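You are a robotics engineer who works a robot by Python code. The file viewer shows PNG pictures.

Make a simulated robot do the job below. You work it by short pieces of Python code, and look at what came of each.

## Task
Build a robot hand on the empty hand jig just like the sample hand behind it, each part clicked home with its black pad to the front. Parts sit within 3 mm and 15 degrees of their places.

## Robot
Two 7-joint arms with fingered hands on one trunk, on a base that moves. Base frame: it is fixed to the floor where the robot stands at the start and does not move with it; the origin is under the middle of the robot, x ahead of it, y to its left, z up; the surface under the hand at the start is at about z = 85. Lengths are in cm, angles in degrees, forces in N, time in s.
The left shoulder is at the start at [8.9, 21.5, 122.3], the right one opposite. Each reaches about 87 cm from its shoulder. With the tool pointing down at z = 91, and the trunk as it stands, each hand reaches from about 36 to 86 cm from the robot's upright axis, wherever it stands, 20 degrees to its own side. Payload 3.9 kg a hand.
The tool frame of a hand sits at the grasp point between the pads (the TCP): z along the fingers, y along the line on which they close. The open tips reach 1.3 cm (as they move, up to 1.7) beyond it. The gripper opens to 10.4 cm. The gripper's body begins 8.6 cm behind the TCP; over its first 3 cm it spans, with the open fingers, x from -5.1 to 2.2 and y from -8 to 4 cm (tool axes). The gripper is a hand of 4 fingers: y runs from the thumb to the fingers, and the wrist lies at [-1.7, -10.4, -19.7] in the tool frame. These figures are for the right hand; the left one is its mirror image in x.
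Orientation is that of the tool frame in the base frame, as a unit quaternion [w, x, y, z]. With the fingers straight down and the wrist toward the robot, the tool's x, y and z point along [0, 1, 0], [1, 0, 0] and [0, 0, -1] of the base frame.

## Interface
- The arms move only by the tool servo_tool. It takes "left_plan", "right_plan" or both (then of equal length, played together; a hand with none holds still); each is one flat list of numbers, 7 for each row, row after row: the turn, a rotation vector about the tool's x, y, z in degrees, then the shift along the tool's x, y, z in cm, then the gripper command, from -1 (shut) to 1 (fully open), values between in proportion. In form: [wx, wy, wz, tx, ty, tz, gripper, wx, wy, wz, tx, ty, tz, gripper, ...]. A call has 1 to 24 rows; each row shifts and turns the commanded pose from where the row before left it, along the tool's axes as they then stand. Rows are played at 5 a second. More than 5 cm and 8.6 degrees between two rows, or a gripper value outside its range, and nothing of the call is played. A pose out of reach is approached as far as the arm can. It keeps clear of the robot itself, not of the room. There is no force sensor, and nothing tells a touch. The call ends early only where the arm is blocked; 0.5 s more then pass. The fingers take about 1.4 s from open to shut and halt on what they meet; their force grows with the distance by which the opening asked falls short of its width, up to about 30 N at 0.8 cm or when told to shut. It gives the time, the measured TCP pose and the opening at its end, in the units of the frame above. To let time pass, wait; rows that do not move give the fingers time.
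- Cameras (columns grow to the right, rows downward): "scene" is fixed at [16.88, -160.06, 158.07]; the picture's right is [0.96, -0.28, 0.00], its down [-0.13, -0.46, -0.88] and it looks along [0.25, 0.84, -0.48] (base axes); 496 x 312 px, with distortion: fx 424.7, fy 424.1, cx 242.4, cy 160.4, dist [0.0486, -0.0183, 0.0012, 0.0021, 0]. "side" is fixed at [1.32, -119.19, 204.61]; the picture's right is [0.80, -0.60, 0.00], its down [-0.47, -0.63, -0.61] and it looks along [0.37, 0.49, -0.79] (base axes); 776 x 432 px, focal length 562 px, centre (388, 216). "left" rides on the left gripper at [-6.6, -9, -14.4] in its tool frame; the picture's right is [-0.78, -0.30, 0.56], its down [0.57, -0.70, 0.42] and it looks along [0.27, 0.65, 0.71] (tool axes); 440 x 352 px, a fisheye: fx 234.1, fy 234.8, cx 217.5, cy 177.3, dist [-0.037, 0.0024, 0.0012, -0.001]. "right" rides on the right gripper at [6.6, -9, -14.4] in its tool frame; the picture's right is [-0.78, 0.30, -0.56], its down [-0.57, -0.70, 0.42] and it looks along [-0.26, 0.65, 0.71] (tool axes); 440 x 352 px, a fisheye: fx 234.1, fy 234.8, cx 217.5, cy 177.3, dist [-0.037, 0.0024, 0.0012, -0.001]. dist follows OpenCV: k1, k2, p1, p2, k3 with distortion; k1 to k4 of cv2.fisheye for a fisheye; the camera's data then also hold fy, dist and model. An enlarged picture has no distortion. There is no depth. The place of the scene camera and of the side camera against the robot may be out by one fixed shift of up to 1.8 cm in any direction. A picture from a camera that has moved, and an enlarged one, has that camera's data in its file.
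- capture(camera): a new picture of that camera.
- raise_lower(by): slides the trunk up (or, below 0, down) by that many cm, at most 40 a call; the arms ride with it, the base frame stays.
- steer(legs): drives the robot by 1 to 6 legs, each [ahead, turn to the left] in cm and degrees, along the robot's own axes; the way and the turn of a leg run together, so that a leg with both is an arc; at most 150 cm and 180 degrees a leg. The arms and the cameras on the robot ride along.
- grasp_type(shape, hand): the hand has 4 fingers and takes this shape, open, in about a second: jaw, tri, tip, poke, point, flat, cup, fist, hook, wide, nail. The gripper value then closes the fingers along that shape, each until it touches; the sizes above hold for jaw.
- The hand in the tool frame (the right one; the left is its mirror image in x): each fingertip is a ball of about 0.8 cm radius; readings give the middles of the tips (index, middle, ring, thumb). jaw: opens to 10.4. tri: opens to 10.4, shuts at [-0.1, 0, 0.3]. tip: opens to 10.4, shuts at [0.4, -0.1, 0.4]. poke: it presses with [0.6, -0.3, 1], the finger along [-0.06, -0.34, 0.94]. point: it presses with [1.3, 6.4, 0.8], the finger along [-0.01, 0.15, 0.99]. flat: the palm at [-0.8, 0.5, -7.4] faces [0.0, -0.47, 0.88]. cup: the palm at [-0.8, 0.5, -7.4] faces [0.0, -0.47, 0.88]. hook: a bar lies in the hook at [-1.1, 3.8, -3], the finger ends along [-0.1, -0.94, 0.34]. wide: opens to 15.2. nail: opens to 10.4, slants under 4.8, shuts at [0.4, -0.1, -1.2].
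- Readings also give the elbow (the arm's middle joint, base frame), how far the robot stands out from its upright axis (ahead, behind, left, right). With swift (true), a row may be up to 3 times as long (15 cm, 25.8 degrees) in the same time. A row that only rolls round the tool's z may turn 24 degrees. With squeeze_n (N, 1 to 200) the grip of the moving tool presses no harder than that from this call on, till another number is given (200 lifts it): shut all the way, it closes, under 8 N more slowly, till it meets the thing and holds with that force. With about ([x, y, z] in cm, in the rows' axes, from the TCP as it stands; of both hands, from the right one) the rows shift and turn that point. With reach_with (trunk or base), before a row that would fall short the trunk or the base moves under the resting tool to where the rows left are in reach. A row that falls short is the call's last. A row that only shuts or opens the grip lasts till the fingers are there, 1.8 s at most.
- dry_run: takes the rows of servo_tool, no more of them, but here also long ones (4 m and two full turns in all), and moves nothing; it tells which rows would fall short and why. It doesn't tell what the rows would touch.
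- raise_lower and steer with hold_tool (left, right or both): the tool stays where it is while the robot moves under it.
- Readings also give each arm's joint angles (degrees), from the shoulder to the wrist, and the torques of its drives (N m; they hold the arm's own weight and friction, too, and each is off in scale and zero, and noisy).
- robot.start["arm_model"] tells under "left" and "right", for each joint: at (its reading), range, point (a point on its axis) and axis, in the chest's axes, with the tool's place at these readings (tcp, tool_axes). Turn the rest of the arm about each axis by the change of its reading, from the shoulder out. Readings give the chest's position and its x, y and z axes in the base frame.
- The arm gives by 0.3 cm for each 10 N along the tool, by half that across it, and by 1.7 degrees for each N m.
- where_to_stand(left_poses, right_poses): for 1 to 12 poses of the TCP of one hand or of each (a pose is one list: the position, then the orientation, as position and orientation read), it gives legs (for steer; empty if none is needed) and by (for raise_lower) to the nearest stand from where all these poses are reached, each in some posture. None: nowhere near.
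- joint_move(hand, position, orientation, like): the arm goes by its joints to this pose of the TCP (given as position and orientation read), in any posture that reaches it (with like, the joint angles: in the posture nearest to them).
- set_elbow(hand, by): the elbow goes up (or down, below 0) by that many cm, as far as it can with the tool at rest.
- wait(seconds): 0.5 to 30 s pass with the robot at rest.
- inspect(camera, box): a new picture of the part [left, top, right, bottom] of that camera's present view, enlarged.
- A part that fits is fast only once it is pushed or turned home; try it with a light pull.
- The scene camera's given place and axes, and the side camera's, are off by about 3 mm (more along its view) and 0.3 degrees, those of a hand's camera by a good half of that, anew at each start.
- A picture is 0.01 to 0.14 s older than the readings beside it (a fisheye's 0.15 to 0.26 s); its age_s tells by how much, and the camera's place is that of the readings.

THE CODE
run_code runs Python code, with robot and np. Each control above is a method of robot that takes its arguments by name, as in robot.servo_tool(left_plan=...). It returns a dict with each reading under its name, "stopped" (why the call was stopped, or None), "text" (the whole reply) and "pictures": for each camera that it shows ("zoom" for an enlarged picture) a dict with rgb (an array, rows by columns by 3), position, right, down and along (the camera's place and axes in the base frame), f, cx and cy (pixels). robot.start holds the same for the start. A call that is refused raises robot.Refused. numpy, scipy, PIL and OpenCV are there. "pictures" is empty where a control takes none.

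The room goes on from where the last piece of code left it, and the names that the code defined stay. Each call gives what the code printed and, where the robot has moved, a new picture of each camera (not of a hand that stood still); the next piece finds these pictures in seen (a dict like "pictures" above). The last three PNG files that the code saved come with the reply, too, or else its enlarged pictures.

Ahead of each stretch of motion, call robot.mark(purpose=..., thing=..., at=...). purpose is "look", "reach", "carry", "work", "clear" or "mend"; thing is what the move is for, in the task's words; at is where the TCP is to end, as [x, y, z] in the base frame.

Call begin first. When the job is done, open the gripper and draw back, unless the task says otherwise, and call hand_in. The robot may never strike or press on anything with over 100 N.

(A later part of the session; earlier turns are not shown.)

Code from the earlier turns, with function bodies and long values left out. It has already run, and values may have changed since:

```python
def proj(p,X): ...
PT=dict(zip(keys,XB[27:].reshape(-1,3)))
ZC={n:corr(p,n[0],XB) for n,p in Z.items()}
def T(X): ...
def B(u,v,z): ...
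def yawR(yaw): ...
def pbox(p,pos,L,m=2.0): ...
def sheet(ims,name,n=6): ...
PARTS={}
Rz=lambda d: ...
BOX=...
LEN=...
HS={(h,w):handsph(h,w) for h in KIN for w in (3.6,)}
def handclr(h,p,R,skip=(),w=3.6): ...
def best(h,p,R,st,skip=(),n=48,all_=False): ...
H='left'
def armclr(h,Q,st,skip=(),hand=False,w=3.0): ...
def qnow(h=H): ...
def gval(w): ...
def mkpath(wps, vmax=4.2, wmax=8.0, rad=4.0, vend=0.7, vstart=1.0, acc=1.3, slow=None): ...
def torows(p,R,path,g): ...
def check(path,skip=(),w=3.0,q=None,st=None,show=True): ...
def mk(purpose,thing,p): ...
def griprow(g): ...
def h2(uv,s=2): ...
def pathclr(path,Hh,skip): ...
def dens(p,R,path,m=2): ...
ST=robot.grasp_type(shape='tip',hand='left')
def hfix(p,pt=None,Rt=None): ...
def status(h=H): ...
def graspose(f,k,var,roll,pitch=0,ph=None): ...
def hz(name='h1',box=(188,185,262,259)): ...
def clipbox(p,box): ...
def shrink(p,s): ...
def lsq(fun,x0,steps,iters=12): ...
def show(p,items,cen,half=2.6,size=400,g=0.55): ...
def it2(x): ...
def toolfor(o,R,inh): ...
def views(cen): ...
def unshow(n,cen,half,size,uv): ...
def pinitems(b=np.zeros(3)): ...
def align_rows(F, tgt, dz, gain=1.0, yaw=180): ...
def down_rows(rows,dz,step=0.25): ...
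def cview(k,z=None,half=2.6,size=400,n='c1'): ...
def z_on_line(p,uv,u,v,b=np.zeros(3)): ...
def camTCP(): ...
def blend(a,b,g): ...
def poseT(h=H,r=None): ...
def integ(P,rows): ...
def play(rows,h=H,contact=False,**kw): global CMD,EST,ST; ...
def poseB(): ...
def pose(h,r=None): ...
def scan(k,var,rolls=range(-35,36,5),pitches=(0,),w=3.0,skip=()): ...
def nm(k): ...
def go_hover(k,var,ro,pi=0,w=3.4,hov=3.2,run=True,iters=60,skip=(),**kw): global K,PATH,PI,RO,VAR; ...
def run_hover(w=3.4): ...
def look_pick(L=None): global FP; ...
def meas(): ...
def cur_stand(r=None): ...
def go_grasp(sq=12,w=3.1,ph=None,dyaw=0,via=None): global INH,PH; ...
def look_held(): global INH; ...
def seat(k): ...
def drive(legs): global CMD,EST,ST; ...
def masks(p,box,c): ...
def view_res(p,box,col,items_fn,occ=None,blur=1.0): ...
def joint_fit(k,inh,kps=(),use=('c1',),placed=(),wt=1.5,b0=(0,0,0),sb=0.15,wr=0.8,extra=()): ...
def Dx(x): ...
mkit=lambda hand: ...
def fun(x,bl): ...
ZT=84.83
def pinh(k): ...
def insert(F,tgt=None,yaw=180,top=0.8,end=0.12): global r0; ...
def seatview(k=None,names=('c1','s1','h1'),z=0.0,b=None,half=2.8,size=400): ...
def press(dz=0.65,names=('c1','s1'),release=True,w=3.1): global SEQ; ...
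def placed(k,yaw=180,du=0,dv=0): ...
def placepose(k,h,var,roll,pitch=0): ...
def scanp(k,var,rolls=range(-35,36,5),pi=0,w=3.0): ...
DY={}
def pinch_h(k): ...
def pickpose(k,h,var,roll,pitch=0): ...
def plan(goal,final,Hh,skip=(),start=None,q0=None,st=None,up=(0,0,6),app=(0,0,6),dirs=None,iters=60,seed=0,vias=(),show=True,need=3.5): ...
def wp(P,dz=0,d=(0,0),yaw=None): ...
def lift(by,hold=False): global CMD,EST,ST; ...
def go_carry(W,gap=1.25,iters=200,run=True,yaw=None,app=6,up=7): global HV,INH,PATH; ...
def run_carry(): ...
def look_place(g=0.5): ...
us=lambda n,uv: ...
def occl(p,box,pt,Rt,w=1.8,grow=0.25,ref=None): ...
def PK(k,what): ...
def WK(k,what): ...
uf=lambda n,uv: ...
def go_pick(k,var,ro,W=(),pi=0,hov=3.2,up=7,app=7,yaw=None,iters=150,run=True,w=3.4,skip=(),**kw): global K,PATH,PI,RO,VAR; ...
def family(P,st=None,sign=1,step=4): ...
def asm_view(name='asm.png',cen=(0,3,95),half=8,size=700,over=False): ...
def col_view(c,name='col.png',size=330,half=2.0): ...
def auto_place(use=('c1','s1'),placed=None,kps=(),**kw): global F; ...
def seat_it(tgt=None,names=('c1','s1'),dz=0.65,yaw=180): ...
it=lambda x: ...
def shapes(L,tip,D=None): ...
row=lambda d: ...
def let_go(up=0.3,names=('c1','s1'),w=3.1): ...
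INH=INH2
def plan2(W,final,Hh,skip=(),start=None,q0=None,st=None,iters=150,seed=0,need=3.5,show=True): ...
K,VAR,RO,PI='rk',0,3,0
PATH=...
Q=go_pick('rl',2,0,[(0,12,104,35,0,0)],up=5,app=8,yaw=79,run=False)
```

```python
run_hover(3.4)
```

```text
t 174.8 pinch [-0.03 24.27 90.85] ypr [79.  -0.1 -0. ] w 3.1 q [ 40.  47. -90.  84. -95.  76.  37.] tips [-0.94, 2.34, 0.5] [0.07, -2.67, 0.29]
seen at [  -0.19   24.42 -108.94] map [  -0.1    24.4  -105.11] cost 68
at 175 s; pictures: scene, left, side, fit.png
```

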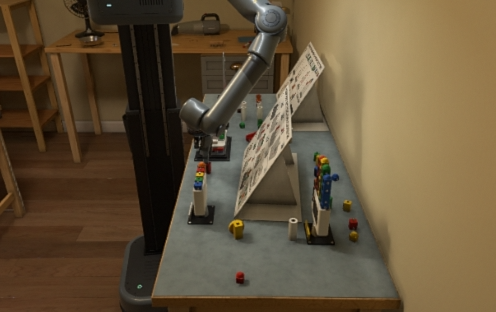

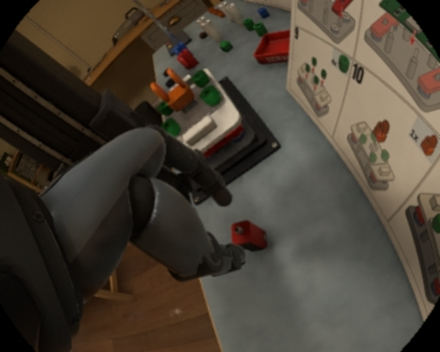

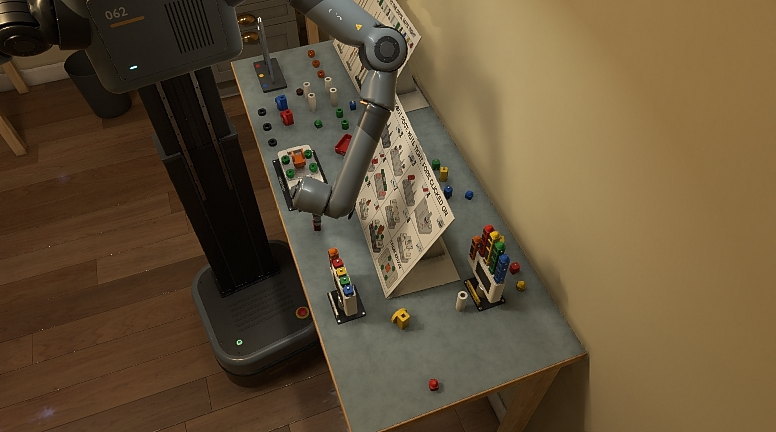

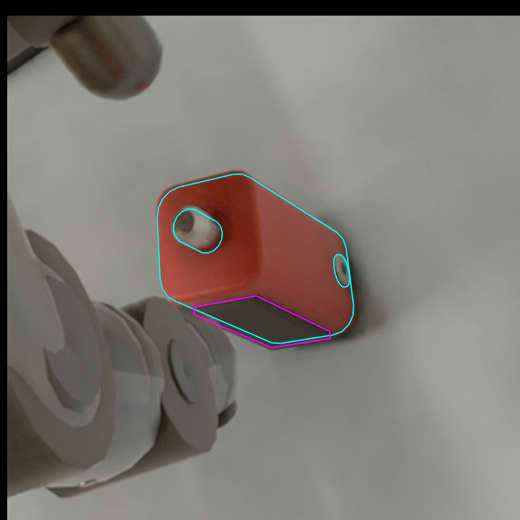

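```python
go_grasp(dyaw=4); Q=go_carry([(0,13,106,38,0,0)],up=10,app=5,yaw=0,run=False); print(np.round(Q[::3]))
```

```text
rows 3 ik True arm 4.0 pin_o self 22.8 hand 4.4 footp @2 jm 39 q [ 39.  42. -91.  77. -97.  75.  33.]
t 177.1 pinch [-0.24 24.36 87.77] ypr [75.  0.  0.] w 1.22 q [ 39.  42. -91.  77. -97.  75.  33.] tips [-0.74, 1.49, 0.45] [0.16, -1.52, 0.27]
in hand: shift [-0.08 -0.12  0.09] yaw,tilt [-112.4    0.5    3.8] was [-108.9   -0.    -0. ] cost 151
cost 5.9 rows 13 ik True hand 0.5 pin_r (short 0.0) arm 4.6 pin_o (end 6.8) self 22.5 jm 14 dq 8 qend [  69.   33.  -96.   76. -111.   98.  -16.]
[[0, 24, 97, 75, 0, 0], [0, 13, 106, 38, 0, 0], [0, 4, 105, 7, 1, -4]]
[[  40.   43.  -91.   79.  -97.   75.   33.]
 [  42.   48.  -90.   87.  -96.   78.   37.]
 [  47.   52.  -89.   95.  -94.   83.   37.]
 [  53.   50.  -89.   95.  -95.   90.   30.]
 [  59.   48.  -89.   94.  -96.   96.   20.]
 [  64.   45.  -91.   91.  -99.  100.    9.]
 [  68.   40.  -93.   86. -104.  101.   -2.]
 [  71.   36.  -95.   80. -109.  100.  -14.]
 [  70.   34.  -96.   76. -111.   98.  -16.]
 [  69.   33.  -96.   76. -111.   98.  -16.]]
at 177 s; pictures: scene, left, side, fit.png
```

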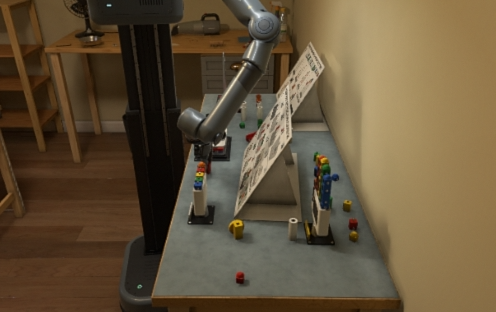

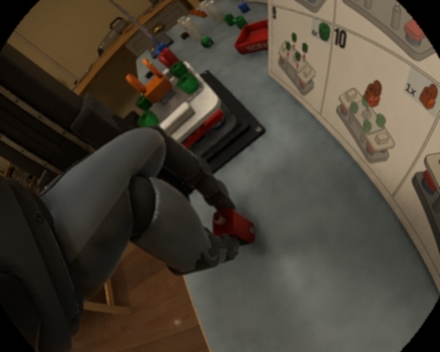

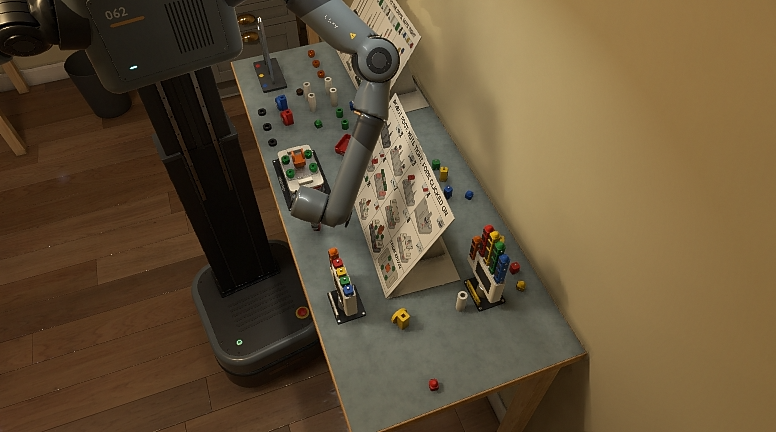

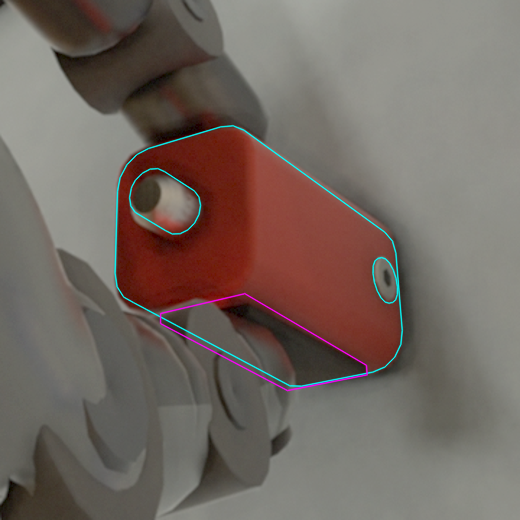

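```python
run_carry(); look_place()
```

```text
t 180.1 pinch [ -0.07   3.76 102.16] ypr [ 7.2  0.4 -3.8] w 1.27 q [  69.   34.  -96.   76. -111.   98.  -16.] tips [-0.74, 1.49, 0.45] [0.04, -1.8, 0.28]
at 180 s; pictures: scene, left, side, h1.png, fit.png
```

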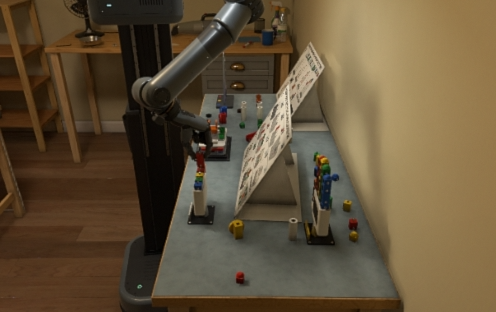

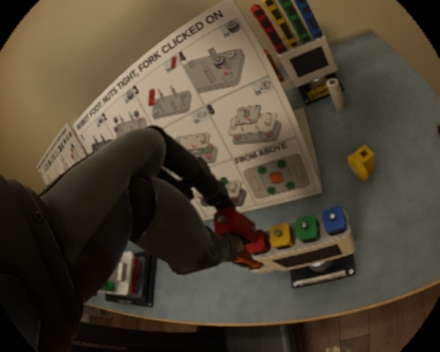

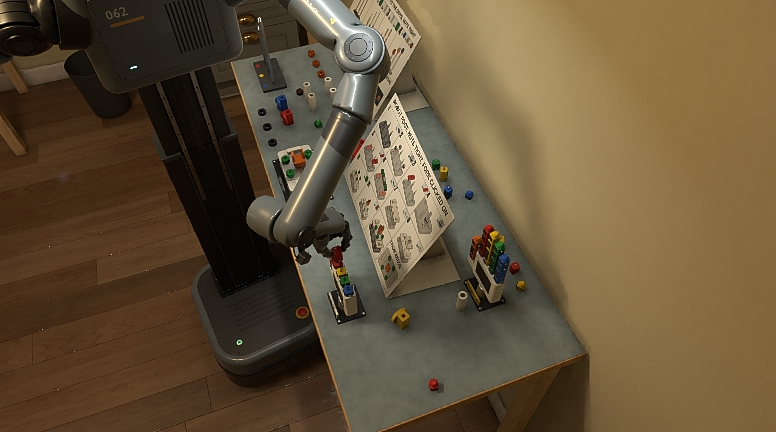

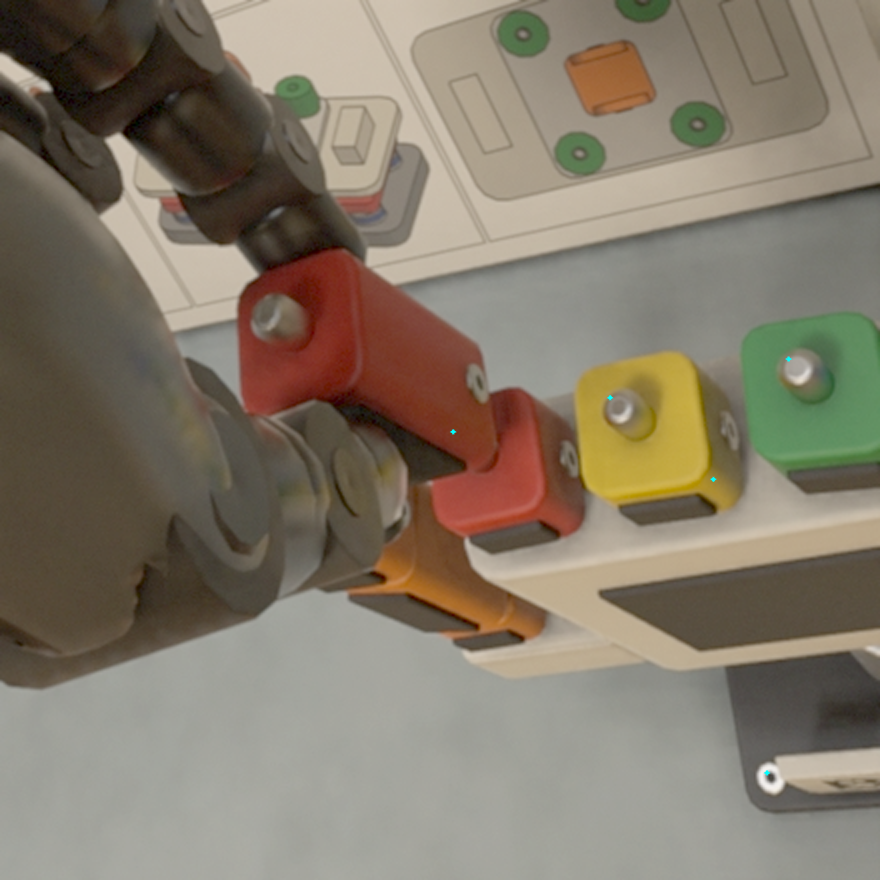

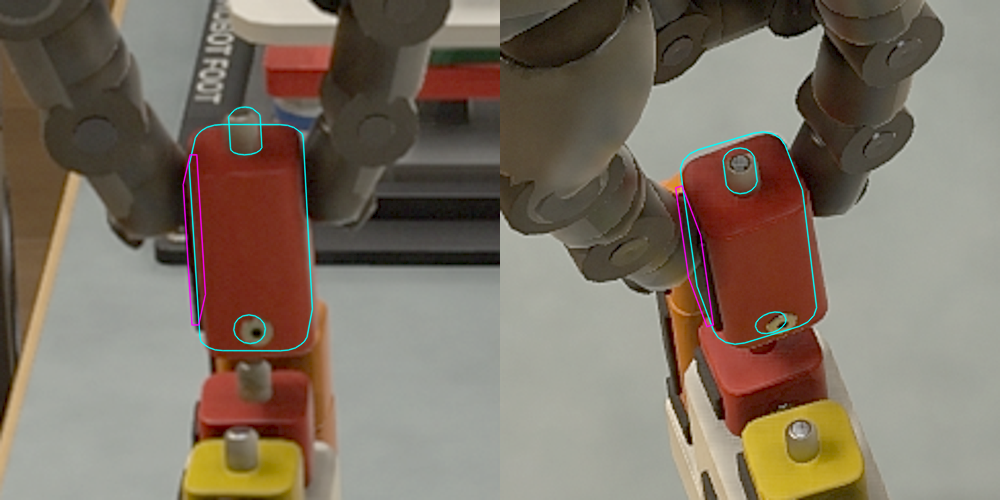

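```python
F=joint_fit(K,INH,kps=[('h1',WK('yk','top'),h2((620,408))),('h1',WK('gk','top'),h2((797,368))),('h1',WK('rk','rivR'),h2((568,459))),('h1',WK('yk','rivR'),h2((729,429))),('h1',PT['jig_fl'],h2((770,778))),('h1',PK(K,'top'),h2((269,317))),('h1',PK(K,'rivR'),h2((477,383))),
 ('c1',PK(K,'top'),us('c1',(243,116))),('c1',PK(K,'rivR'),us('c1',(256,331))),
 ('s1',PK(K,'top'),us('s1',(239,163))),('s1',PK(K,'rivR'),us('s1',(281,323)))],use=('c1','s1'),placed=['y','g'])
```

```text
part-seat [ 0.14 -0.01  1.35] yaw,tilt u,v [-176.2   -1.8   -1.2] bias [-0.17 -0.1   0.08] inhand shift [-0.16 -0.26  0.14] cost 4311 kp res [[-2.3, -1.3], [0.2, 0.0], [0.2, 1.1], [-0.2, -0.3], [1.0, 1.5], [-0.6, -0.6], [1.6, 1.8], [-0.8, -1.0], [0.6, -0.4], [0.2, 0.6], [-0.0, 0.4]]
at 180 s; pictures: fit.png
```

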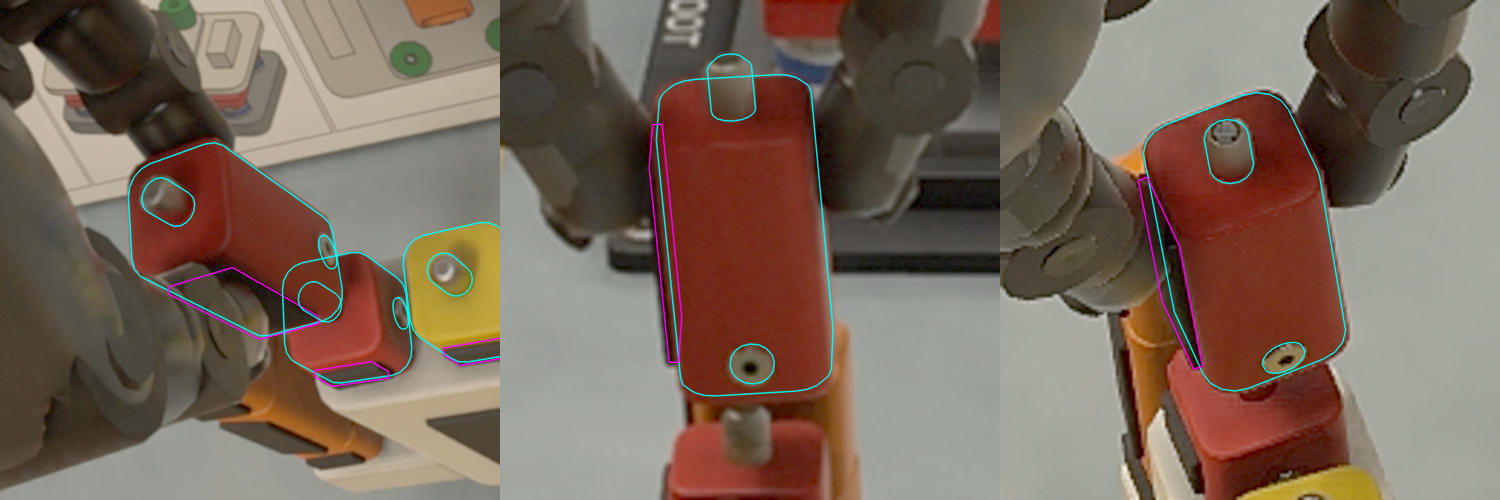

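```python
seat_it(names=('c1','s1'))
```

```text
hand at seat (np.float64(2.415229714276787), 'col_y')
t 181.4 pinch [ -0.11   3.83 100.92] ypr [ 3.4 -0.5 -1.9] w 1.27 q [  69.   34.  -97.   78. -113.   94.  -18.] tips [-0.74, 1.49, 0.45] [0.04, -1.8, 0.28]
force [0.95 1.69 0.68]
press force [ -2.5   -1.37 -12.77] [-0.74, 1.49, 0.45] [0.08, -1.68, 0.3]
t 184.0 pinch [ -0.12   3.78 100.57] ypr [ 3.5 -0.5 -1.9] w 3.25 q [  68.   34.  -98.   77. -113.   94.  -18.] tips [-0.92, 2.34, 0.43] [-0.01, -2.67, 0.36]
at 184 s; pictures: scene, left, side, fit.png
```

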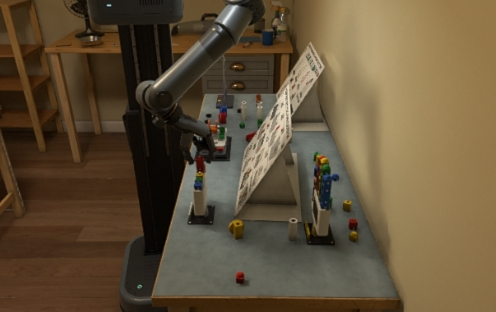

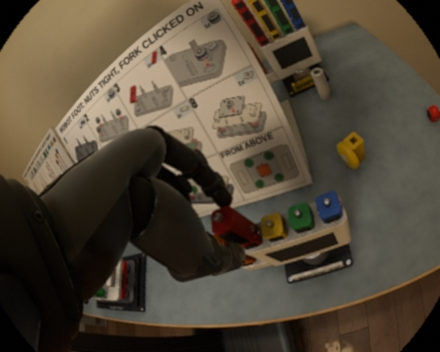

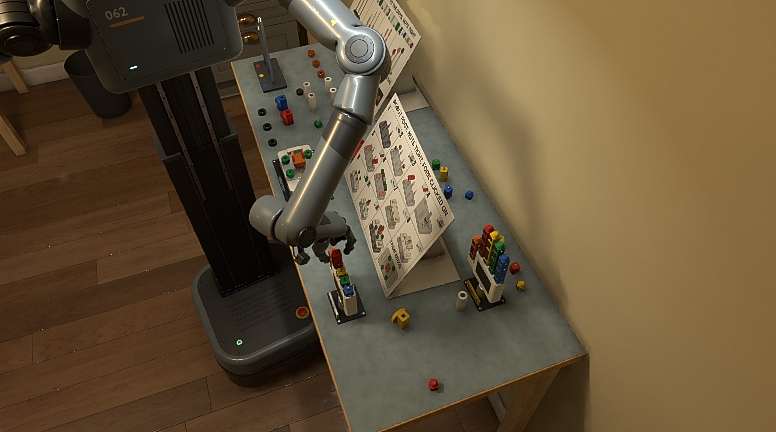

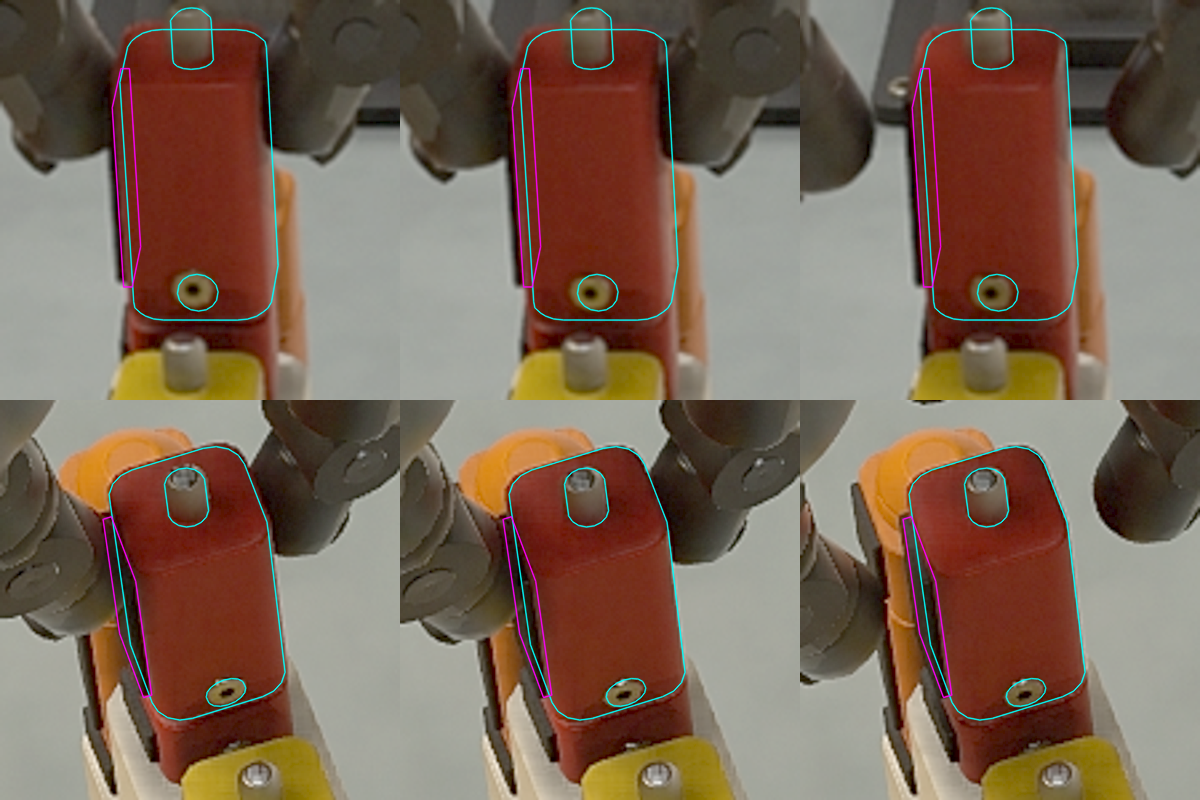

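```python
placed('rl',178)
for k in ['bl','yl','gl','gm']:
    for v in range(4): scan(k,v,range(-30,31,10))
```

```text
bl v0 yaw -157 p0: -30:-6.6wall -20:-5.3wall -10:-4.0wall 0:-2.7wall 10:-1.3wall 20:-0.0wall 30:0.6yl
bl v1 yaw -67 p0: -30:0.7yl -20:1.2yl -10:1.7yl 0:1.4board1 10:-1.4brace1 20:-3.6brace1 30:-4.2brace1
bl v2 yaw 23 p0: -30:-4.2board1 -20:-3.7board1 -10:-2.8board1 0:-1.6board1 10:-0.1board1 20:1.6board1 30:2.2bt
bl v3 yaw 113 p0: -30:0.6brace1 -20:1.8brace1 -10:1.3wall 0:-1.4wall 10:-3.8wall 20:-6.0wall 30:-7.7wall
yl v0 yaw -27 p0: -30:0.8gm -20:1.6gm -10:0.1board1 0:-1.3board1 10:-2.4board1 20:-3.1board1 30:-3.5board1
yl v1 yaw 63 p0: -30:-3.3board1 -20:-1.5board1 -10:0.6gm 0:0.7gm 10:0.9gm 20:0.4wall 30:-1.3wall
yl v2 yaw 153 p0: -30:-0.0bl -20:-0.7wall -10:-2.2wall 0:-3.8wall 10:-5.4wall 20:-6.9wall 30:-8.4wall
yl v3 yaw -117 p0: -30:-8.0wall -20:-5.2wall -10:-2.2wall 0:0.9wall 10:0.8gm 20:0.7gm 30:0.5gm
gl v0 yaw 131 p0: -30:-2.5sthumb -20:-2.8sthumb -10:-1.7sthumb 0:-2.6wall 10:-4.6wall 20:-6.3wall 30:-7.8wall
gl v1 yaw -139 p0: -30:-7.8wall -20:-5.7wall -10:-3.5wall 0:-1.2wall 10:0.7sthumb 20:1.1sthumb 30:1.2sthumb
gl v2 yaw -49 p0: -30:0.2ym -20:0.8ym -10:1.1ym 0:1.1board1 10:-0.9board1 20:-2.6board1 30:-3.9board1
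gl v3 yaw 41 p0: -30:-3.8board1 -20:-2.5board1 -10:-1.9sfing 0:-1.8sfing 10:-4.2sfing 20:-4.1sfing 30:-2.1sfing
gm v0 yaw -12 p0: -30:3.0yl -20:0.9board1 -10:-1.0board1 0:-1.6board1 10:-1.8board1 20:-1.8board1 30:-1.5board1
gm v1 yaw 78 p0: -30:-1.2board1 -20:0.2yl -10:-0.2yl 0:-0.4yl 10:-0.6yl 20:-2.9wall 30:-4.8wall
gm v2 yaw 168 p0: -30:-2.7wall -20:-3.3wall -10:-4.0wall 0:-4.7wall 10:-5.3wall 20:-6.0wall 30:-6.7wall
gm v3 yaw -102 p0: -30:-6.1wall -20:-3.0wall -10:-1.1yl 0:-0.9yl 10:-0.5yl 20:-0.2yl 30:0.0yl
at 184 s; pictures: none, as the robot has not moved
```

```python
DY['bl']=4
for v,ro in[(1,-8),(2,22),(3,-15)]:
    print('== bl',v,ro); scanp('bl',v,[ro]); scan('bl',v,[ro],[-10,0,10])
    for sg in(1,-1):
        print(' pick',sg); family(pickpose('bl',H,v,ro),sign=sg)
        print(' place',sg); family(placepose('bl',H,v,ro),sign=sg)
```

```text
[  14.   -4.   93.   71. -154.   56.  110.] -4.3 board1 8.3
 place 1
   [  91.   42. -130.   93. -151.   30.  -52.] 6.8 board1 23.1
   [  83.   49. -120.   93. -148.   32.  -66.] 6.8 board1 25.4
   [  67.   56.  -99.   93. -145.   37.  -86.] 6.8 board1 28.1
   [  56.   58.  -85.   93. -145.   40.  -97.] 6.8 board1 28.1
   [  39.   56.  -64.   94. -147.   45. -111.] 6.8 board1 26.8
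   [  27.   51.  -48.   94. -149.   49. -123.] 6.8 board1 24.6
   [  14.   39.  -29.   94. -155.   54. -139.] 6.8 board1 20.2
 pick -1
   [  47.   69. -142.   64.  -67.  -32. -136.] 3.4 wall 30.0
   [  32.   76. -114.   64.  -78.  -23. -142.] 3.4 wall 31.1
   [  19.   78.  -92.   64.  -87.  -17. -144.] 3.4 wall 31.6
   [   1.   75.  -61.   64. -106.   -7. -140.] 3.4 wall 31.4
   [  -4.   74.  -51.   65. -123.   -3. -129.] 3.6 wall 31.1
   [-22.  57. -28.  70. -22.  -4. 108.] 0.5 board1 26.6
   [-22.  56. -26.  72.  -9.  -6.  94.] -0.5 board1 26.2
   [-23.  54. -23.  74.   3.  -8.  79.] -1.6 board1 25.6
   [-24.  51. -18.  77.  16. -12.  61.] -2.9 board1 24.4
   [-25.  45. -11.  79.  26. -16.  44.] -4.0 board1 22.7
   [-25.  38.  -1.  80.  33. -22.  27.] -3.8 board1 20.0
   [-23.  28.   9.  81.  36. -29.  11.] -3.8 board1 17.0
   [-17.  15.  25.  81.  35. -39.  -7.] -4.0 board1 13.0
   [ -7.   4.  44.  81.  29. -48. -24.] -3.8 board1 9.9
   [  3.  -2.  60.  80.  23. -53. -36.] -3.4 board1 8.0
   [ 13.  -5.  74.  79.  18. -57. -46.] -3.4 board1 7.5
   [ 23.  -4.  89.  78.  12. -60. -56.] -3.5 board1 8.2
   [ 37.   1. 110.  75.   1. -62. -71.] -1.7 board1 11.0
   [ 49.  12. 131.  72. -11. -61. -86.] 0.5 board1 16.1
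 place -1
   [  88.   46. -143.   99.   -1.  -32.  156.] 6.8 board1 24.7
   [  77.   53. -128.  100.    5.  -35.  137.] 6.8 board1 27.0
   [  66.   57. -114.  101.    8.  -38.  123.] 6.8 board1 25.9
   [ 51.  59. -96. 102.  11. -42. 107.] 6.8 board1 24.6
   [ 38.  56. -79. 102.  12. -46.  93.] 6.8 board1 23.3
   [ 25.  50. -63. 102.  12. -50.  80.] 6.8 board1 21.8
   [ 15.  41. -49. 101.  10. -54.  66.] 6.8 board1 19.6
   [  7.  29. -36.  99.   6. -58.  51.] 6.8 board1 16.2
   [  2.  14. -25.  98.   1. -60.  36.] 6.8 board1 11.1
   [ -0.   0. -14.  97.  -5. -61.  22.] 6.8 board1 6.2
   [  0. -15.  -3.  95. -11. -60.   7.] 6.8 board1 2.3
== bl 2 22
bl place v2: 22:2.4col_g
bl v2 yaw 23 p-10: 22:1.4board1
bl v2 yaw 23 p0: 22:2.1yl
bl v2 yaw 23 p10: 22:1.6yl
 pick 1
   [  52.   45. -142.   33.  -56.   63.  -69.] 2.2 board1 24.9
   [  49.   48. -127.   32.  -70.   66.  -68.] 2.2 board1 25.3
   [  44.   50. -109.   32.  -85.   70.  -67.] 2.2 board1 25.7
   [ 39.  51. -94.  32. -99.  74. -67.] 2.2 board1 25.4
   [  35.   51.  -79.   32. -111.   77.  -68.] 2.2 board1 25.0
   [  28.   49.  -56.   34. -130.   82.  -70.] 2.3 board1 24.1
   [  23.   47.  -41.   36. -142.   85.  -72.] 2.3 board1 23.3
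   [  19.   44.  -25.   38. -156.   88.  -75.] 1.9 board1 22.2
   [ 13.  26.  19.  48. 160.  93. -90.] -1.6 board1 17.0
   [ 14.  18.  34.  51. 144.  91. -97.] -2.5 board1 14.7
   [  19.   10.   51.   55.  127.   86. -103.] -3.0 board1 12.7
   [  30.    3.   76.   58.  105.   76. -109.] -3.0 board1 11.9
   [  41.    2.   97.   58.   86.   66. -110.] -2.3 board1 12.5
   [  49.    5.  114.   57.   70.   59. -108.] -1.4 board1 14.7
   [  55.   10.  129.   55.   52.   53. -103.] -0.3 board1 17.3
   [ 59.  16. 141.  51.  36.  51. -97.] 0.6 board1 19.3
 place 1
   [  77.    4. -143.   21.  -57.   92.  -65.] 6.8 board1 18.4
   [  74.    6. -125.   19.  -75.   95.  -65.] 6.8 board1 18.6
   [  72.    7. -110.   19.  -91.   97.  -65.] 6.8 board1 18.3
   [  69.    8.  -94.   20. -107.  100.  -65.] 6.8 board1 17.9
   [  66.    8.  -81.   21. -122.  103.  -65.] 6.8 board1 17.6
   [  59.    8.  -51.   26. -153.  108.  -68.] 6.8 board1 16.6
   [ 44. -12.  17.  45. 126. 111. -90.] 6.8 board1 11.1
   [ 84. -18. 138.  39.  27.  81. -81.] 6.8 board1 15.4
 pick -1
   [  58.   44. -140.   57.  112.  -58.  135.] -4.0 board1 25.2
   [  49.   52. -117.   58.   91.  -67.  137.] -4.5 board1 26.5
   [ 38.  54. -95.  58.  75. -76. 136.] -4.1 board1 26.4
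   [ 28.  53. -75.  56.  62. -83. 133.] -4.0 board1 25.2
   [ 18.  46. -50.  53.  42. -90. 126.] -4.1 board1 22.4
   [ 14.  39. -34.  49.  27. -92. 120.] -4.1 board1 19.9
   [ 13.  30. -17.  45.   9. -93. 113.] -3.8 board1 17.1
   [ 14.  24.  -2.  42.  -6. -91. 108.] -3.8 board1 15.1
   [ 17.  17.  16.  38. -25. -88. 102.] -3.9 board1 13.4
   [ 21.  12.  32.  35. -41. -85.  99.] -4.0 board1 12.8
   [ 25.   9.  49.  33. -57. -80.  96.] -4.1 board1 12.9
   [ 29.   7.  64.  32. -71. -77.  95.] -4.2 board1 13.3
   [ 33.   5.  79.  32. -86. -73.  94.] -4.4 board1 13.3
   [  38.    5.   96.   32. -101.  -69.   94.] -4.5 board1 13.3
   [  44.    6.  114.   33. -119.  -64.   96.] -4.3 board1 13.8
   [  48.    8.  129.   35. -135.  -60.   98.] -4.2 board1 14.6
 place -1
   [  85.    0. -143.   44.  128.  -84.  134.] 6.8 board1 18.5
   [  82.    6. -129.   47.  113.  -89.  138.] 6.8 board1 19.4
   [  76.   10. -116.   48.   99.  -94.  140.] 6.8 board1 19.9
   [  69.   13.  -99.   49.   81. -102.  140.] 6.8 board1 19.1
   [  59.   12.  -80.   46.   59. -110.  136.] 6.8 board1 16.9
   [  47.   -8.  -22.   29.  -10. -111.  115.] 6.8 board1 11.1
   [  49.  -13.   -3.   25.  -29. -108.  112.] 6.8 board1 11.3
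   [  50.  -16.   12.   22.  -44. -105.  110.] 6.8 board1 11.7
   [  53.  -19.   28.   20.  -59. -103.  109.] 6.8 board1 12.2
== bl 3 -15
bl place v3: -15:1.1pin_g
bl v3 yaw 113 p-10: -15:0.9wall
bl v3 yaw 113 p0: -15:2.2brace1
bl v3 yaw 113 p10: -15:1.8brace1
 pick 1
   [ 30.  32.  53.  14. 153.  88.  -6.] 2.3 board1 22.3
   [ 30.  25.  69.  26. 137.  92. -11.] 0.8 board1 20.1
   [ 36.  20.  92.  33. 113.  88. -17.] 0.5 board1 18.5
   [ 41.  20. 108.  35.  98.  84. -19.] 1.1 board1 18.5
   [ 46.  23. 126.  34.  79.  79. -18.] 2.2 board1 19.6
   [ 49.  28. 141.  32.  62.  75. -16.] 3.2 board1 20.9
   [ 38.  36. 143.   7.  61.  81.  -6.] 2.5 wall 22.2
   [ 49.  28. 143.  31.  60.  75. -15.] 3.3 wall 21.0
 place 1
   [ 59.  -3.  38.  16. 146. 106.  13.] 6.8 board1 17.3
   [ 58.  -9.  53.  27. 129. 108.   7.] 6.8 board1 15.5
   [ 63.  -2.  56.  10. 130. 103.  13.] 6.8 board1 18.3
   [ 58. -11.  59.  29. 122. 107.   6.] 6.8 board1 15.1
   [ 63.  -2.  60.  10. 125. 102.  13.] 6.8 board1 18.3
   [ 59. -11.  60.  29. 121. 107.   6.] 6.8 board1 15.0
   [ 64.  -2.  66.   9. 120. 102.  13.] 6.8 board1 18.3
   [ 63. -15.  79.  33. 104. 104.   2.] 6.8 board1 14.7
   [ 65.  -2.  81.   8. 105. 101.  13.] 6.8 board1 18.1
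   [ 66. -15.  88.  33.  96. 102.   2.] 6.8 board1 14.8
   [ 72. -14. 108.  33.  79.  97.   2.] 6.8 board1 15.6
   [ 68.  -1. 111.   8.  76.  99.  13.] 6.8 board1 17.6
   [ 73. -14. 112.  32.  75.  96.   3.] 6.8 board1 15.8
   [ 76. -10. 128.  30.  61.  93.   5.] 6.8 board1 16.6
   [ 70.  -1. 132.  10.  56.  97.  13.] 6.8 board1 17.3
   [ 77.  -9. 132.  28.  57.  92.   6.] 6.8 board1 16.8
 pick -1
   [  46.   35. -133.   17.  152.  -75. -168.] -1.7 board1 21.2
   [  42.   45. -101.   32.  120.  -75. -159.] -0.7 board1 24.1
   [  38.   47.  -85.   34.  105.  -78. -156.] -0.7 board1 24.0
   [  32.   46.  -68.   35.   90.  -82. -156.] -0.9 board1 23.2
   [  26.   41.  -43.   33.   68.  -88. -158.] -1.6 board1 21.1
   [  25.   36.  -27.   29.   52.  -91. -161.] -2.5 board1 19.6
   [  27.   31.  -13.   24.   37.  -91. -165.] -3.1 board1 18.6
 place -1
   [  74.   -1. -131.   17.  144.  -93. -147.] 6.8 board1 17.2
   [  74.    6. -112.   28.  124.  -92. -141.] 6.8 board1 18.6
   [  70.   -3. -110.    9.  121.  -97. -148.] 6.8 board1 15.6
   [  73.    7. -108.   30.  120.  -93. -140.] 6.8 board1 18.6
   [  68.   10.  -92.   33.  103.  -96. -137.] 6.8 board1 18.3
   [  67.   -3.  -86.    8.   96.  -99. -148.] 6.8 board1 15.1
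   [  66.   10.  -84.   33.   95.  -99. -136.] 6.8 board1 17.9
   [  62.    9.  -70.   33.   81. -103. -137.] 6.8 board1 16.9
   [  58.    5.  -53.   30.   62. -107. -139.] 6.8 board1 15.5
   [  57.   -1.  -37.   24.   45. -108. -144.] 6.8 board1 14.6
at 184 s; pictures: none, as the robot has not moved
```

```python
v,ro=1,-8
scanp('bl',v,[-15,-8,0]); scan('bl',v,[-12,-8,-4],[-10,-5,0,5,10])
family(pickpose('bl',H,v,ro),sign=1)
print(cur_stand()[0], qnow())
print(BOX['board1'],BOX['brace1'] if 'brace1' in BOX else [k for k in BOX])
```

```text
bl place v1: -15:1.2pin_g -8:1.2pin_g 0:1.2pin_g
bl v1 yaw -67 p-10: -12:1.4yl -8:1.4brace1 -4:0.4brace1
bl v1 yaw -67 p-5: -12:1.6yl -8:1.8yl -4:1.3brace1
bl v1 yaw -67 p0: -12:1.8yl -8:1.9bt -4:1.8board1
bl v1 yaw -67 p5: -12:1.6bt -8:1.7bt -4:1.8bt
bl v1 yaw -67 p10: -12:1.4bt -8:1.6bt -4:1.6bt
   [  54.   65. -143.   82.  142.   37.   15.] -1.8 board1 29.3
   [  45.   73. -125.   82.  141.   31.    3.] -1.3 board1 30.5
   [  32.   78. -104.   82.  144.   24.  -11.] -0.5 board1 31.4
   [ 21.  79. -87.  82. 149.  19. -23.] 0.5 board1 31.8
   [ 11.  79. -72.  80. 157.  15. -37.] 1.8 board1 32.0
   [  -5.   74.  -46.   68. -140.    1. -113.] 3.8 board1 31.0
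   [  -5.   74.  -46.   71. -159.    4.  -94.] 3.9 board1 31.2
   [-21.  58. -26.  65. -48.   1. 134.] 2.2 board1 26.8
   [-22.  56. -21.  64. -64.   4. 147.] 2.9 board1 26.4
   [-23.  46.  -4.  62. -90.  14. 157.] 2.8 board1 23.4
   [ -23.   34.   13.   63. -105.   24.  153.] 2.0 board1 19.6
   [ -20.   24.   27.   64. -116.   32.  147.] 1.1 board1 16.3
   [ -10.    8.   54.   66. -133.   44.  133.] -1.3 board1 11.8
   [   2.   -1.   75.   69. -145.   52.  120.] -3.4 board1 9.3
   [  14.   -4.   93.   71. -154.   56.  110.] -4.3 board1 8.3
[-22.61  48.   147.78] [  68.4   33.9  -97.5   77.3 -113.4   93.8  -17.8]
(array([18.3 , 18.46, 98.3 ]), array([21.24, 15.47,  0.5 ]), array([[ 0.06,  0.48,  0.88],
       [ 1.  , -0.03, -0.05],
       [ 0.  ,  0.88, -0.48]])) ['board1', 'board2', 'sample', 'sthumb', 'sjig', 'foot', 'fork', 'tray', 'posts', 'pbase', 'base1', 'base2', 'jig', 'palm', 'tblock', 'pin_o', 'pin_r', 'pin_y', 'pin_g', 'pin_b', 'sfing', 'sblue', 'col_g', 'col_o', 'col_b', 'footp', 'col_r', 'col_y']
at 184 s; pictures: none, as the robot has not moved
```

```python
st=cur_stand()
def stz(dz): return (st[0]+[0,0,dz],st[1])
def bestp(P,s_,j3=(-140,-40)):
    r=best(H,*P,s_,all_=True,n=80)
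    if r is None: return None
    Qs,e,n_,s,sc=r; m=(Qs[:,5]>0)&(Qs[:,2]>j3[0])&(Qs[:,2]<j3[1])
    if not m.any(): return None
    i=np.where(m)[0][np.argmin(np.abs(Qs[m,2]+100))]; return np.round(Qs[i]).astype(int).tolist(),round(e[i],1),n_[i]
for ro in(18,22,26,30):
    for pi in(-5,0,5):
        P=pickpose('bl',H,2,ro,pi)
        print(ro,pi,'hand %.1f %s'%handclr(H,*P,skip=('bl','table'),w=3.0),bestp(P,stz(0)),bestp(P,stz(-4)),'place',bestp(placepose('bl',H,2,ro,pi),stz(-4)))
```

```text
18 -5 hand 1.1 board1 ([42, 51, -100, 37, -100, 72, -57], np.float64(0.7), 'board1') ([45, 60, -100, 51, -102, 76, -53], np.float64(0.6), 'board1') place ([73, 16, -95, 38, -107, 105, -53], np.float64(6.8), 'board1')
18 0 hand 1.9 yl ([41, 54, -99, 39, -96, 69, -61], np.float64(1.4), 'board1') ([46, 63, -101, 52, -97, 72, -57], np.float64(1.4), 'board1') place ([73, 20, -94, 42, -105, 102, -54], np.float64(6.8), 'board1')
18 5 hand 1.6 yl ([40, 57, -98, 40, -93, 66, -65], np.float64(2.3), 'board1') ([45, 65, -100, 53, -93, 68, -62], np.float64(2.2), 'board1') place ([78, 22, -107, 45, -89, 94, -55], np.float64(6.8), 'board1')
22 -5 hand 2.0 board1 ([41, 47, -99, 29, -98, 75, -63], np.float64(1.5), 'board1') ([45, 57, -100, 45, -100, 79, -58], np.float64(1.5), 'board1') place ([73, 12, -95, 29, -107, 106, -59], np.float64(6.8), 'board1')
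22 0 hand 2.1 yl ([41, 50, -98, 32, -95, 73, -67], np.float64(2.2), 'board1') ([45, 60, -100, 47, -96, 75, -62], np.float64(2.2), 'board1') place ([73, 16, -94, 34, -105, 104, -60], np.float64(6.8), 'board1')
22 5 hand 1.9 yl ([40, 53, -97, 33, -91, 70, -71], np.float64(3.1), 'board1') ([44, 62, -99, 48, -92, 72, -67], np.float64(3.0), 'board1') place ([77, 19, -107, 38, -88, 97, -61], np.float64(6.8), 'board1')
26 -5 hand 2.6 bt ([40, 41, -98, 17, -97, 78, -72], np.float64(1.6), 'board1') ([45, 54, -100, 38, -97, 81, -64], np.float64(2.4), 'board1') place ([72, 5, -96, 17, -108, 108, -67], np.float64(6.8), 'board1')
26 0 hand 2.4 yl ([40, 45, -97, 21, -94, 76, -74], np.float64(3.1), 'board1') ([45, 57, -100, 40, -94, 78, -68], np.float64(3.1), 'board1') place ([72, 11, -94, 24, -106, 106, -67], np.float64(6.8), 'board1')
26 5 hand 2.1 yl ([39, 48, -96, 24, -90, 74, -78], np.float64(3.9), 'board1') ([44, 59, -99, 41, -91, 76, -72], np.float64(3.8), 'board1') place ([76, 14, -107, 29, -88, 101, -67], np.float64(6.8), 'board1')
30 -5 hand 2.5 bt None ([44, 49, -100, 30, -96, 84, -70], np.float64(2.4), 'board1') place None
30 0 hand 2.4 bt None ([44, 52, -99, 32, -94, 82, -74], np.float64(3.9), 'board1') place ([70, 1, -68, 6, -134, 108, -78], np.float64(6.8), 'board1')
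30 5 hand 2.2 bt ([40, 38, -112, 6, -73, 77, -89], np.float64(3.1), 'board1') ([43, 55, -98, 34, -90, 79, -78], np.float64(4.7), 'board1') place ([72, 8, -92, 16, -105, 106, -76], np.float64(6.8), 'board1')
at 184 s; pictures: none, as the robot has not moved
```

```python
import time; t0=time.time()
QA=go_pick('bl',1,-8,[(12,12,117,-10,0,0),(30,22,118,-45,-5,0)],up=8,app=16,yaw=-63,run=False,iters=200); PA=PATH; print(np.round(QA[::4]),time.time()-t0)
QB=go_pick('bl',2,24,[(12,12,117,10,5,0),(32,21,118,22,20,3)],pi=4,up=8,app=16,yaw=27,run=False,iters=200); PB=PATH; print(np.round(QB[::4]),time.time()-t0)
```

```text
cost 123.3 rows 19 ik True hand 0.2 board1 (short 2.1) arm 2.7 board1 (end 3.9) self 22.0 jm 3 dq 63 qend [  -4.   74.  -47.   71. -161.    4.  -92.]
[[0, 4, 109, 0, 0, -2], [7, 11, 118, 13, 1, -1], [33, 20, 119, -29, 0, 0], [38, 21, 97, -68, -9, 0]]
[[  69.   35.  -97.   79. -113.   94.  -18.]
 [  74.   42.  -96.   89. -110.   99.  -18.]
 [  78.   57.  -93.  104. -104.  103.  -14.]
 [  79.   75.  -94.  118. -105.  102.  -20.]
 [  79.   98.  -97.  128. -118.   91.  -43.]
 [  76.  119. -101.  130. -127.   71.  -68.]
 [  70.  124. -107.  121. -133.   44.  -83.]
 [  65.  111. -117.  108. -154.   21.  -70.]
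 [  -1.   93.  -53.   88. -161.    6.  -79.]
 [  -6.   82.  -46.   80. -161.    6.  -87.]
 [  -4.   74.  -47.   71. -161.    4.  -92.]] 18.612211227416992
cost 28.7 rows 18 ik True hand 0.8 col_r (short 0.0) arm 1.7 board1 (end 3.3) self 24.1 jm 14 dq 13 qend [  42.   50. -104.   29.  -85.   71.  -74.]
[[0, 4, 109, 3, -1, -2], [13, 13, 117, 8, 3, 0], [32, 21, 118, 21, 19, 4], [37, 22, 98, 37, 24, 4]]
[[  69.   35.  -97.   79. -113.   94.  -18.]
 [  74.   42.  -95.   88. -110.   99.  -17.]
 [  76.   58.  -95.  103. -106.  101.  -18.]
 [  77.   77.  -95.  114. -104.  100.  -25.]
 [  76.   92.  -97.  112. -102.   98.  -40.]
 [  73.   98. -100.  102.  -99.   95.  -54.]
 [  66.   91. -103.   86.  -95.   88.  -58.]
 [  56.   76. -105.   64.  -87.   81.  -62.]
 [  48.   62. -105.   46.  -86.   75.  -67.]
 [  45.   56. -105.   38.  -86.   72.  -70.]] 35.92405939102173
at 184 s; pictures: none, as the robot has not moved
```

```python
def along(Q,step=2,st=None,skip=()):
    e,n_,s=armclr(H,Q,st or cur_stand(),skip); print(' '.join('%.1f%s'%(a,b[:2]) for a,b in list(zip(e,n_))[::step]))
QB=go_pick('bl',2,25,[(12,12,117,10,5,0),(32,21,119,24,22,4),(39,22,109,32,27,7)],pi=5,up=8,app=8,yaw=27,run=False,iters=250); PB=PATH; print(np.round(QB[::4])); along(QB)
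print(pathclr(dens(*poseT(),PATH),HS[(H,3.6)],('bl','table'))[0].round(1)[::2])
```

```text
cost 22.7 rows 18 ik True hand 0.8 col_r (short 0.0) arm 2.1 board1 (end 3.7) self 24.1 jm 14 dq 11 qend [  41.   49. -103.   27.  -85.   72.  -77.]
[[0, 4, 108, 3, -1, -2], [12, 11, 117, 9, 5, 1], [30, 20, 119, 23, 22, 4], [38, 22, 109, 32, 27, 7], [37, 22, 94, 32, 25, 5]]
[[  69.   35.  -97.   79. -113.   94.  -18.]
 [  73.   42.  -95.   88. -110.   99.  -17.]
 [  76.   59.  -94.  103. -105.  101.  -20.]
 [  77.   78.  -94.  110. -101.  101.  -29.]
 [  76.   91.  -96.  106.  -98.  100.  -44.]
 [  72.   95.  -99.   94.  -95.   99.  -58.]
 [  64.   88. -102.   75.  -90.   91.  -67.]
 [  55.   75. -103.   60.  -87.   82.  -68.]
 [  47.   62. -104.   45.  -86.   75.  -70.]
 [  44.   55. -104.   37.  -86.   72.  -73.]]
6.8bo 6.8bo 6.8bo 6.8bo 6.8bo 6.8bo 6.8bo 6.8bo 6.8bo 6.8bo 6.8bo 6.8bo 4.7wa 3.1wa 3.1wa 3.7wa 2.5bo 2.1bo 2.6bo 3.7bo
[0.8 1.7 4.2 7.3 7.8 7.8 7.8 6.  5.1 5.6 5.1 5.  5.8 4.6 4.5 4.9 3.3 2.8]
at 184 s; pictures: none, as the robot has not moved
```

```python
run_hover(3.4)
```

```text
t 188.0 pinch [36.55 22.51 90.57] ypr [26.8 25.1  5. ] w 3.41 q [  44.   58. -102.   40.  -88.   73.  -72.] tips [-0.92, 2.35, 0.35] [-0.01, -2.67, 0.36]
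seen at [  36.67   22.1  -155.97] map [  36.56   22.49 -157.24] cost 54
at 188 s; pictures: scene, left, side, fit.png
```

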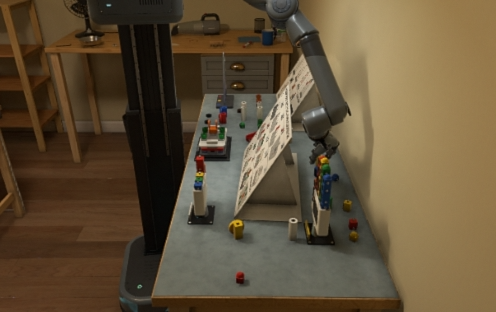

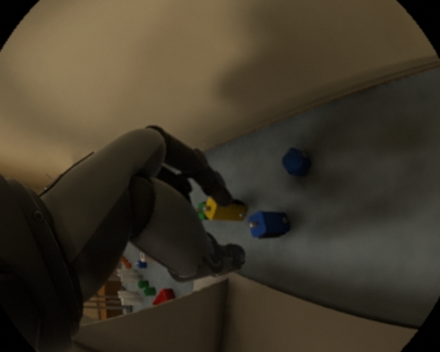

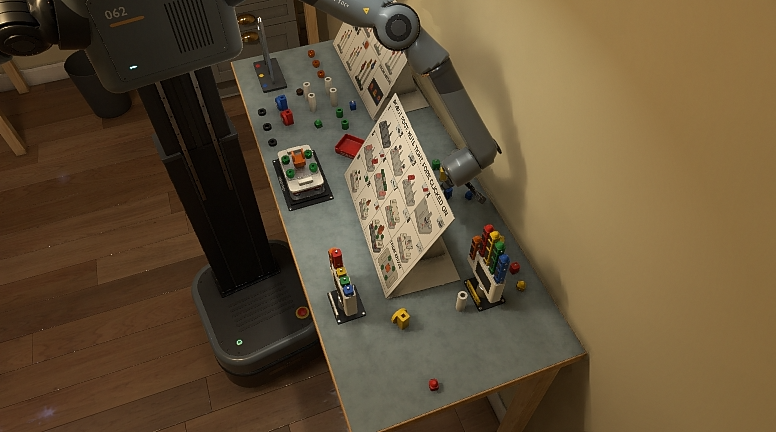

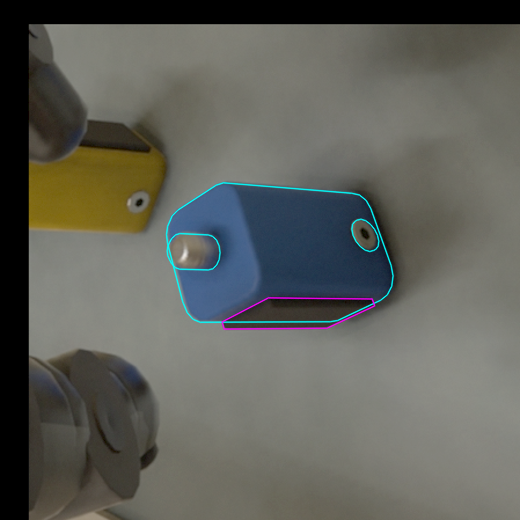

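```python
def fit_other(k,freez=False,name='h2',w=3.4,f0=None,half=45):
    f0=f0 or PARTS[k]; cen=B(f0['u'],f0['v'],ZT+LEN[k]/2); full=hfix(robot.capture(camera='left')['pictures']['left']); uv=proj(full,cen)[0]
    hz(name,(int(max(uv[0]-half,0)),int(max(uv[1]-half,0)),int(min(uv[0]+half,440)),int(min(uv[1]+half,352)))); p=shrink(ZC[name],1.5); pt,Rt=pose(H); S=shapes(LEN[k],k[1]=='t')
    it=lambda x:[(B(x[0],x[1],ZT+(x[3] if freez else 0)),yawR(x[2]),S,1)]
    box=clipbox(p,pbox(p,B(f0['u'],f0['v'],ZT),LEN[k],2.0)); f=view_res(p,box,k[0],it,occl(p,box,pt,Rt,w=w,grow=0.1,ref=cen))
    x=np.array([f0['u'],f0['v'],f0['yaw']]+([0] if freez else []))
    for bl in(5,2.5,1): x,c=lsq(lambda x:f(x,bl),x,[.04,.04,1.5,.04][:len(x)])
    print(k,'seen at',x,'map',np.array([f0['u'],f0['v'],f0['yaw']]),'cost %.0f'%c)
    return x,show(ZC[name],it(x),cen,4.0,450)
a=fit_other('bl',True,f0=FP); b=fit_other('bt'); c=fit_other('yl')
sheet([a[1],b[1],c[1]],'fit.png',3)
```

```text
bl seen at [  36.68   22.31 -157.26   -0.22] map [  36.67   22.1  -155.97] cost 28
bt seen at [41.96 19.78 39.04] map [41.93 20.06 40.4 ] cost 262
yl seen at [ 38.04  28.18 -25.42] map [ 37.85  28.46 -27.2 ] cost 169
at 188 s; pictures: fit.png
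```

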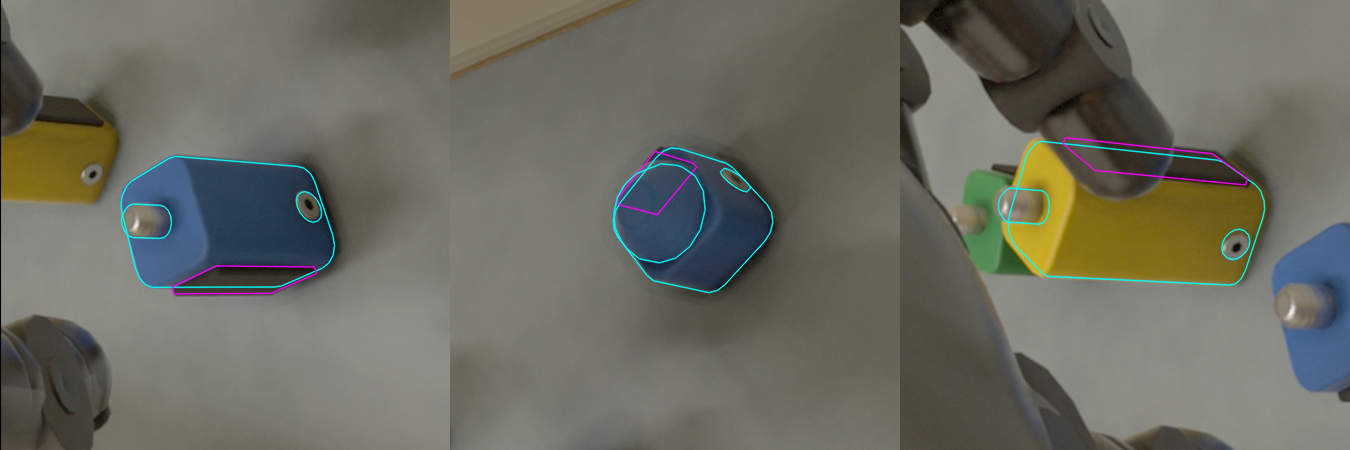

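```python
def go_grasp(sq=12,w=3.1,ph=None,dyaw=0,via=None,dz=0,close=True):
    global INH,PH
    PH=ph or pinch_h(K); f=dict(FP); f['yaw']+=dyaw; g=graspose(f,K,VAR,RO,PI,PH+dz); p,R=poseT(); FP['dz']=dz
    path=mkpath([(p,R),(g[0]+(0.45*(p-g[0])*[0,0,1] if via is None else via),g[1]),g],vmax=1.6,wmax=6,rad=1); check(path,(K,'table'),3.0)
    mk('reach',nm(K),g[0]); play(torows(p,R,path,gval(w)))
    if close: close_(sq)
    else: status()
def close_(sq=12):
    global INH
    play(griprow(-1),squeeze_n=sq,contact=True); status()
    p,R=poseT(); INH=(R.T@(np.array([FP['u'],FP['v'],ZT+FP.get('dz',0)])-p),R.T@Rz(FP['yaw'])); look_held()
FP=dict(u=36.68,v=22.3,yaw=-157); go_grasp(dyaw=4,dz=-0.18)
```

```text
rows 4 ik True arm 2.5 board1 self 24.6 hand 2.0 yl @3 jm 21 q [  40.   47. -101.   23.  -86.   72.  -78.]
t 190.5 pinch [36.62 22.25 87.17] ypr [27.  25.   5.1] w 1.9 q [  40.   48. -101.   24.  -86.   72.  -78.] tips [-0.83, 1.69, 0.37] [0.06, -1.59, 0.26]
in hand: shift [-0.14  0.12  0.21] yaw,tilt [-158.7    5.5    2.9] was [-157.    0.   -0.] cost 134
at 191 s; pictures: scene, left, side, fit.png
```

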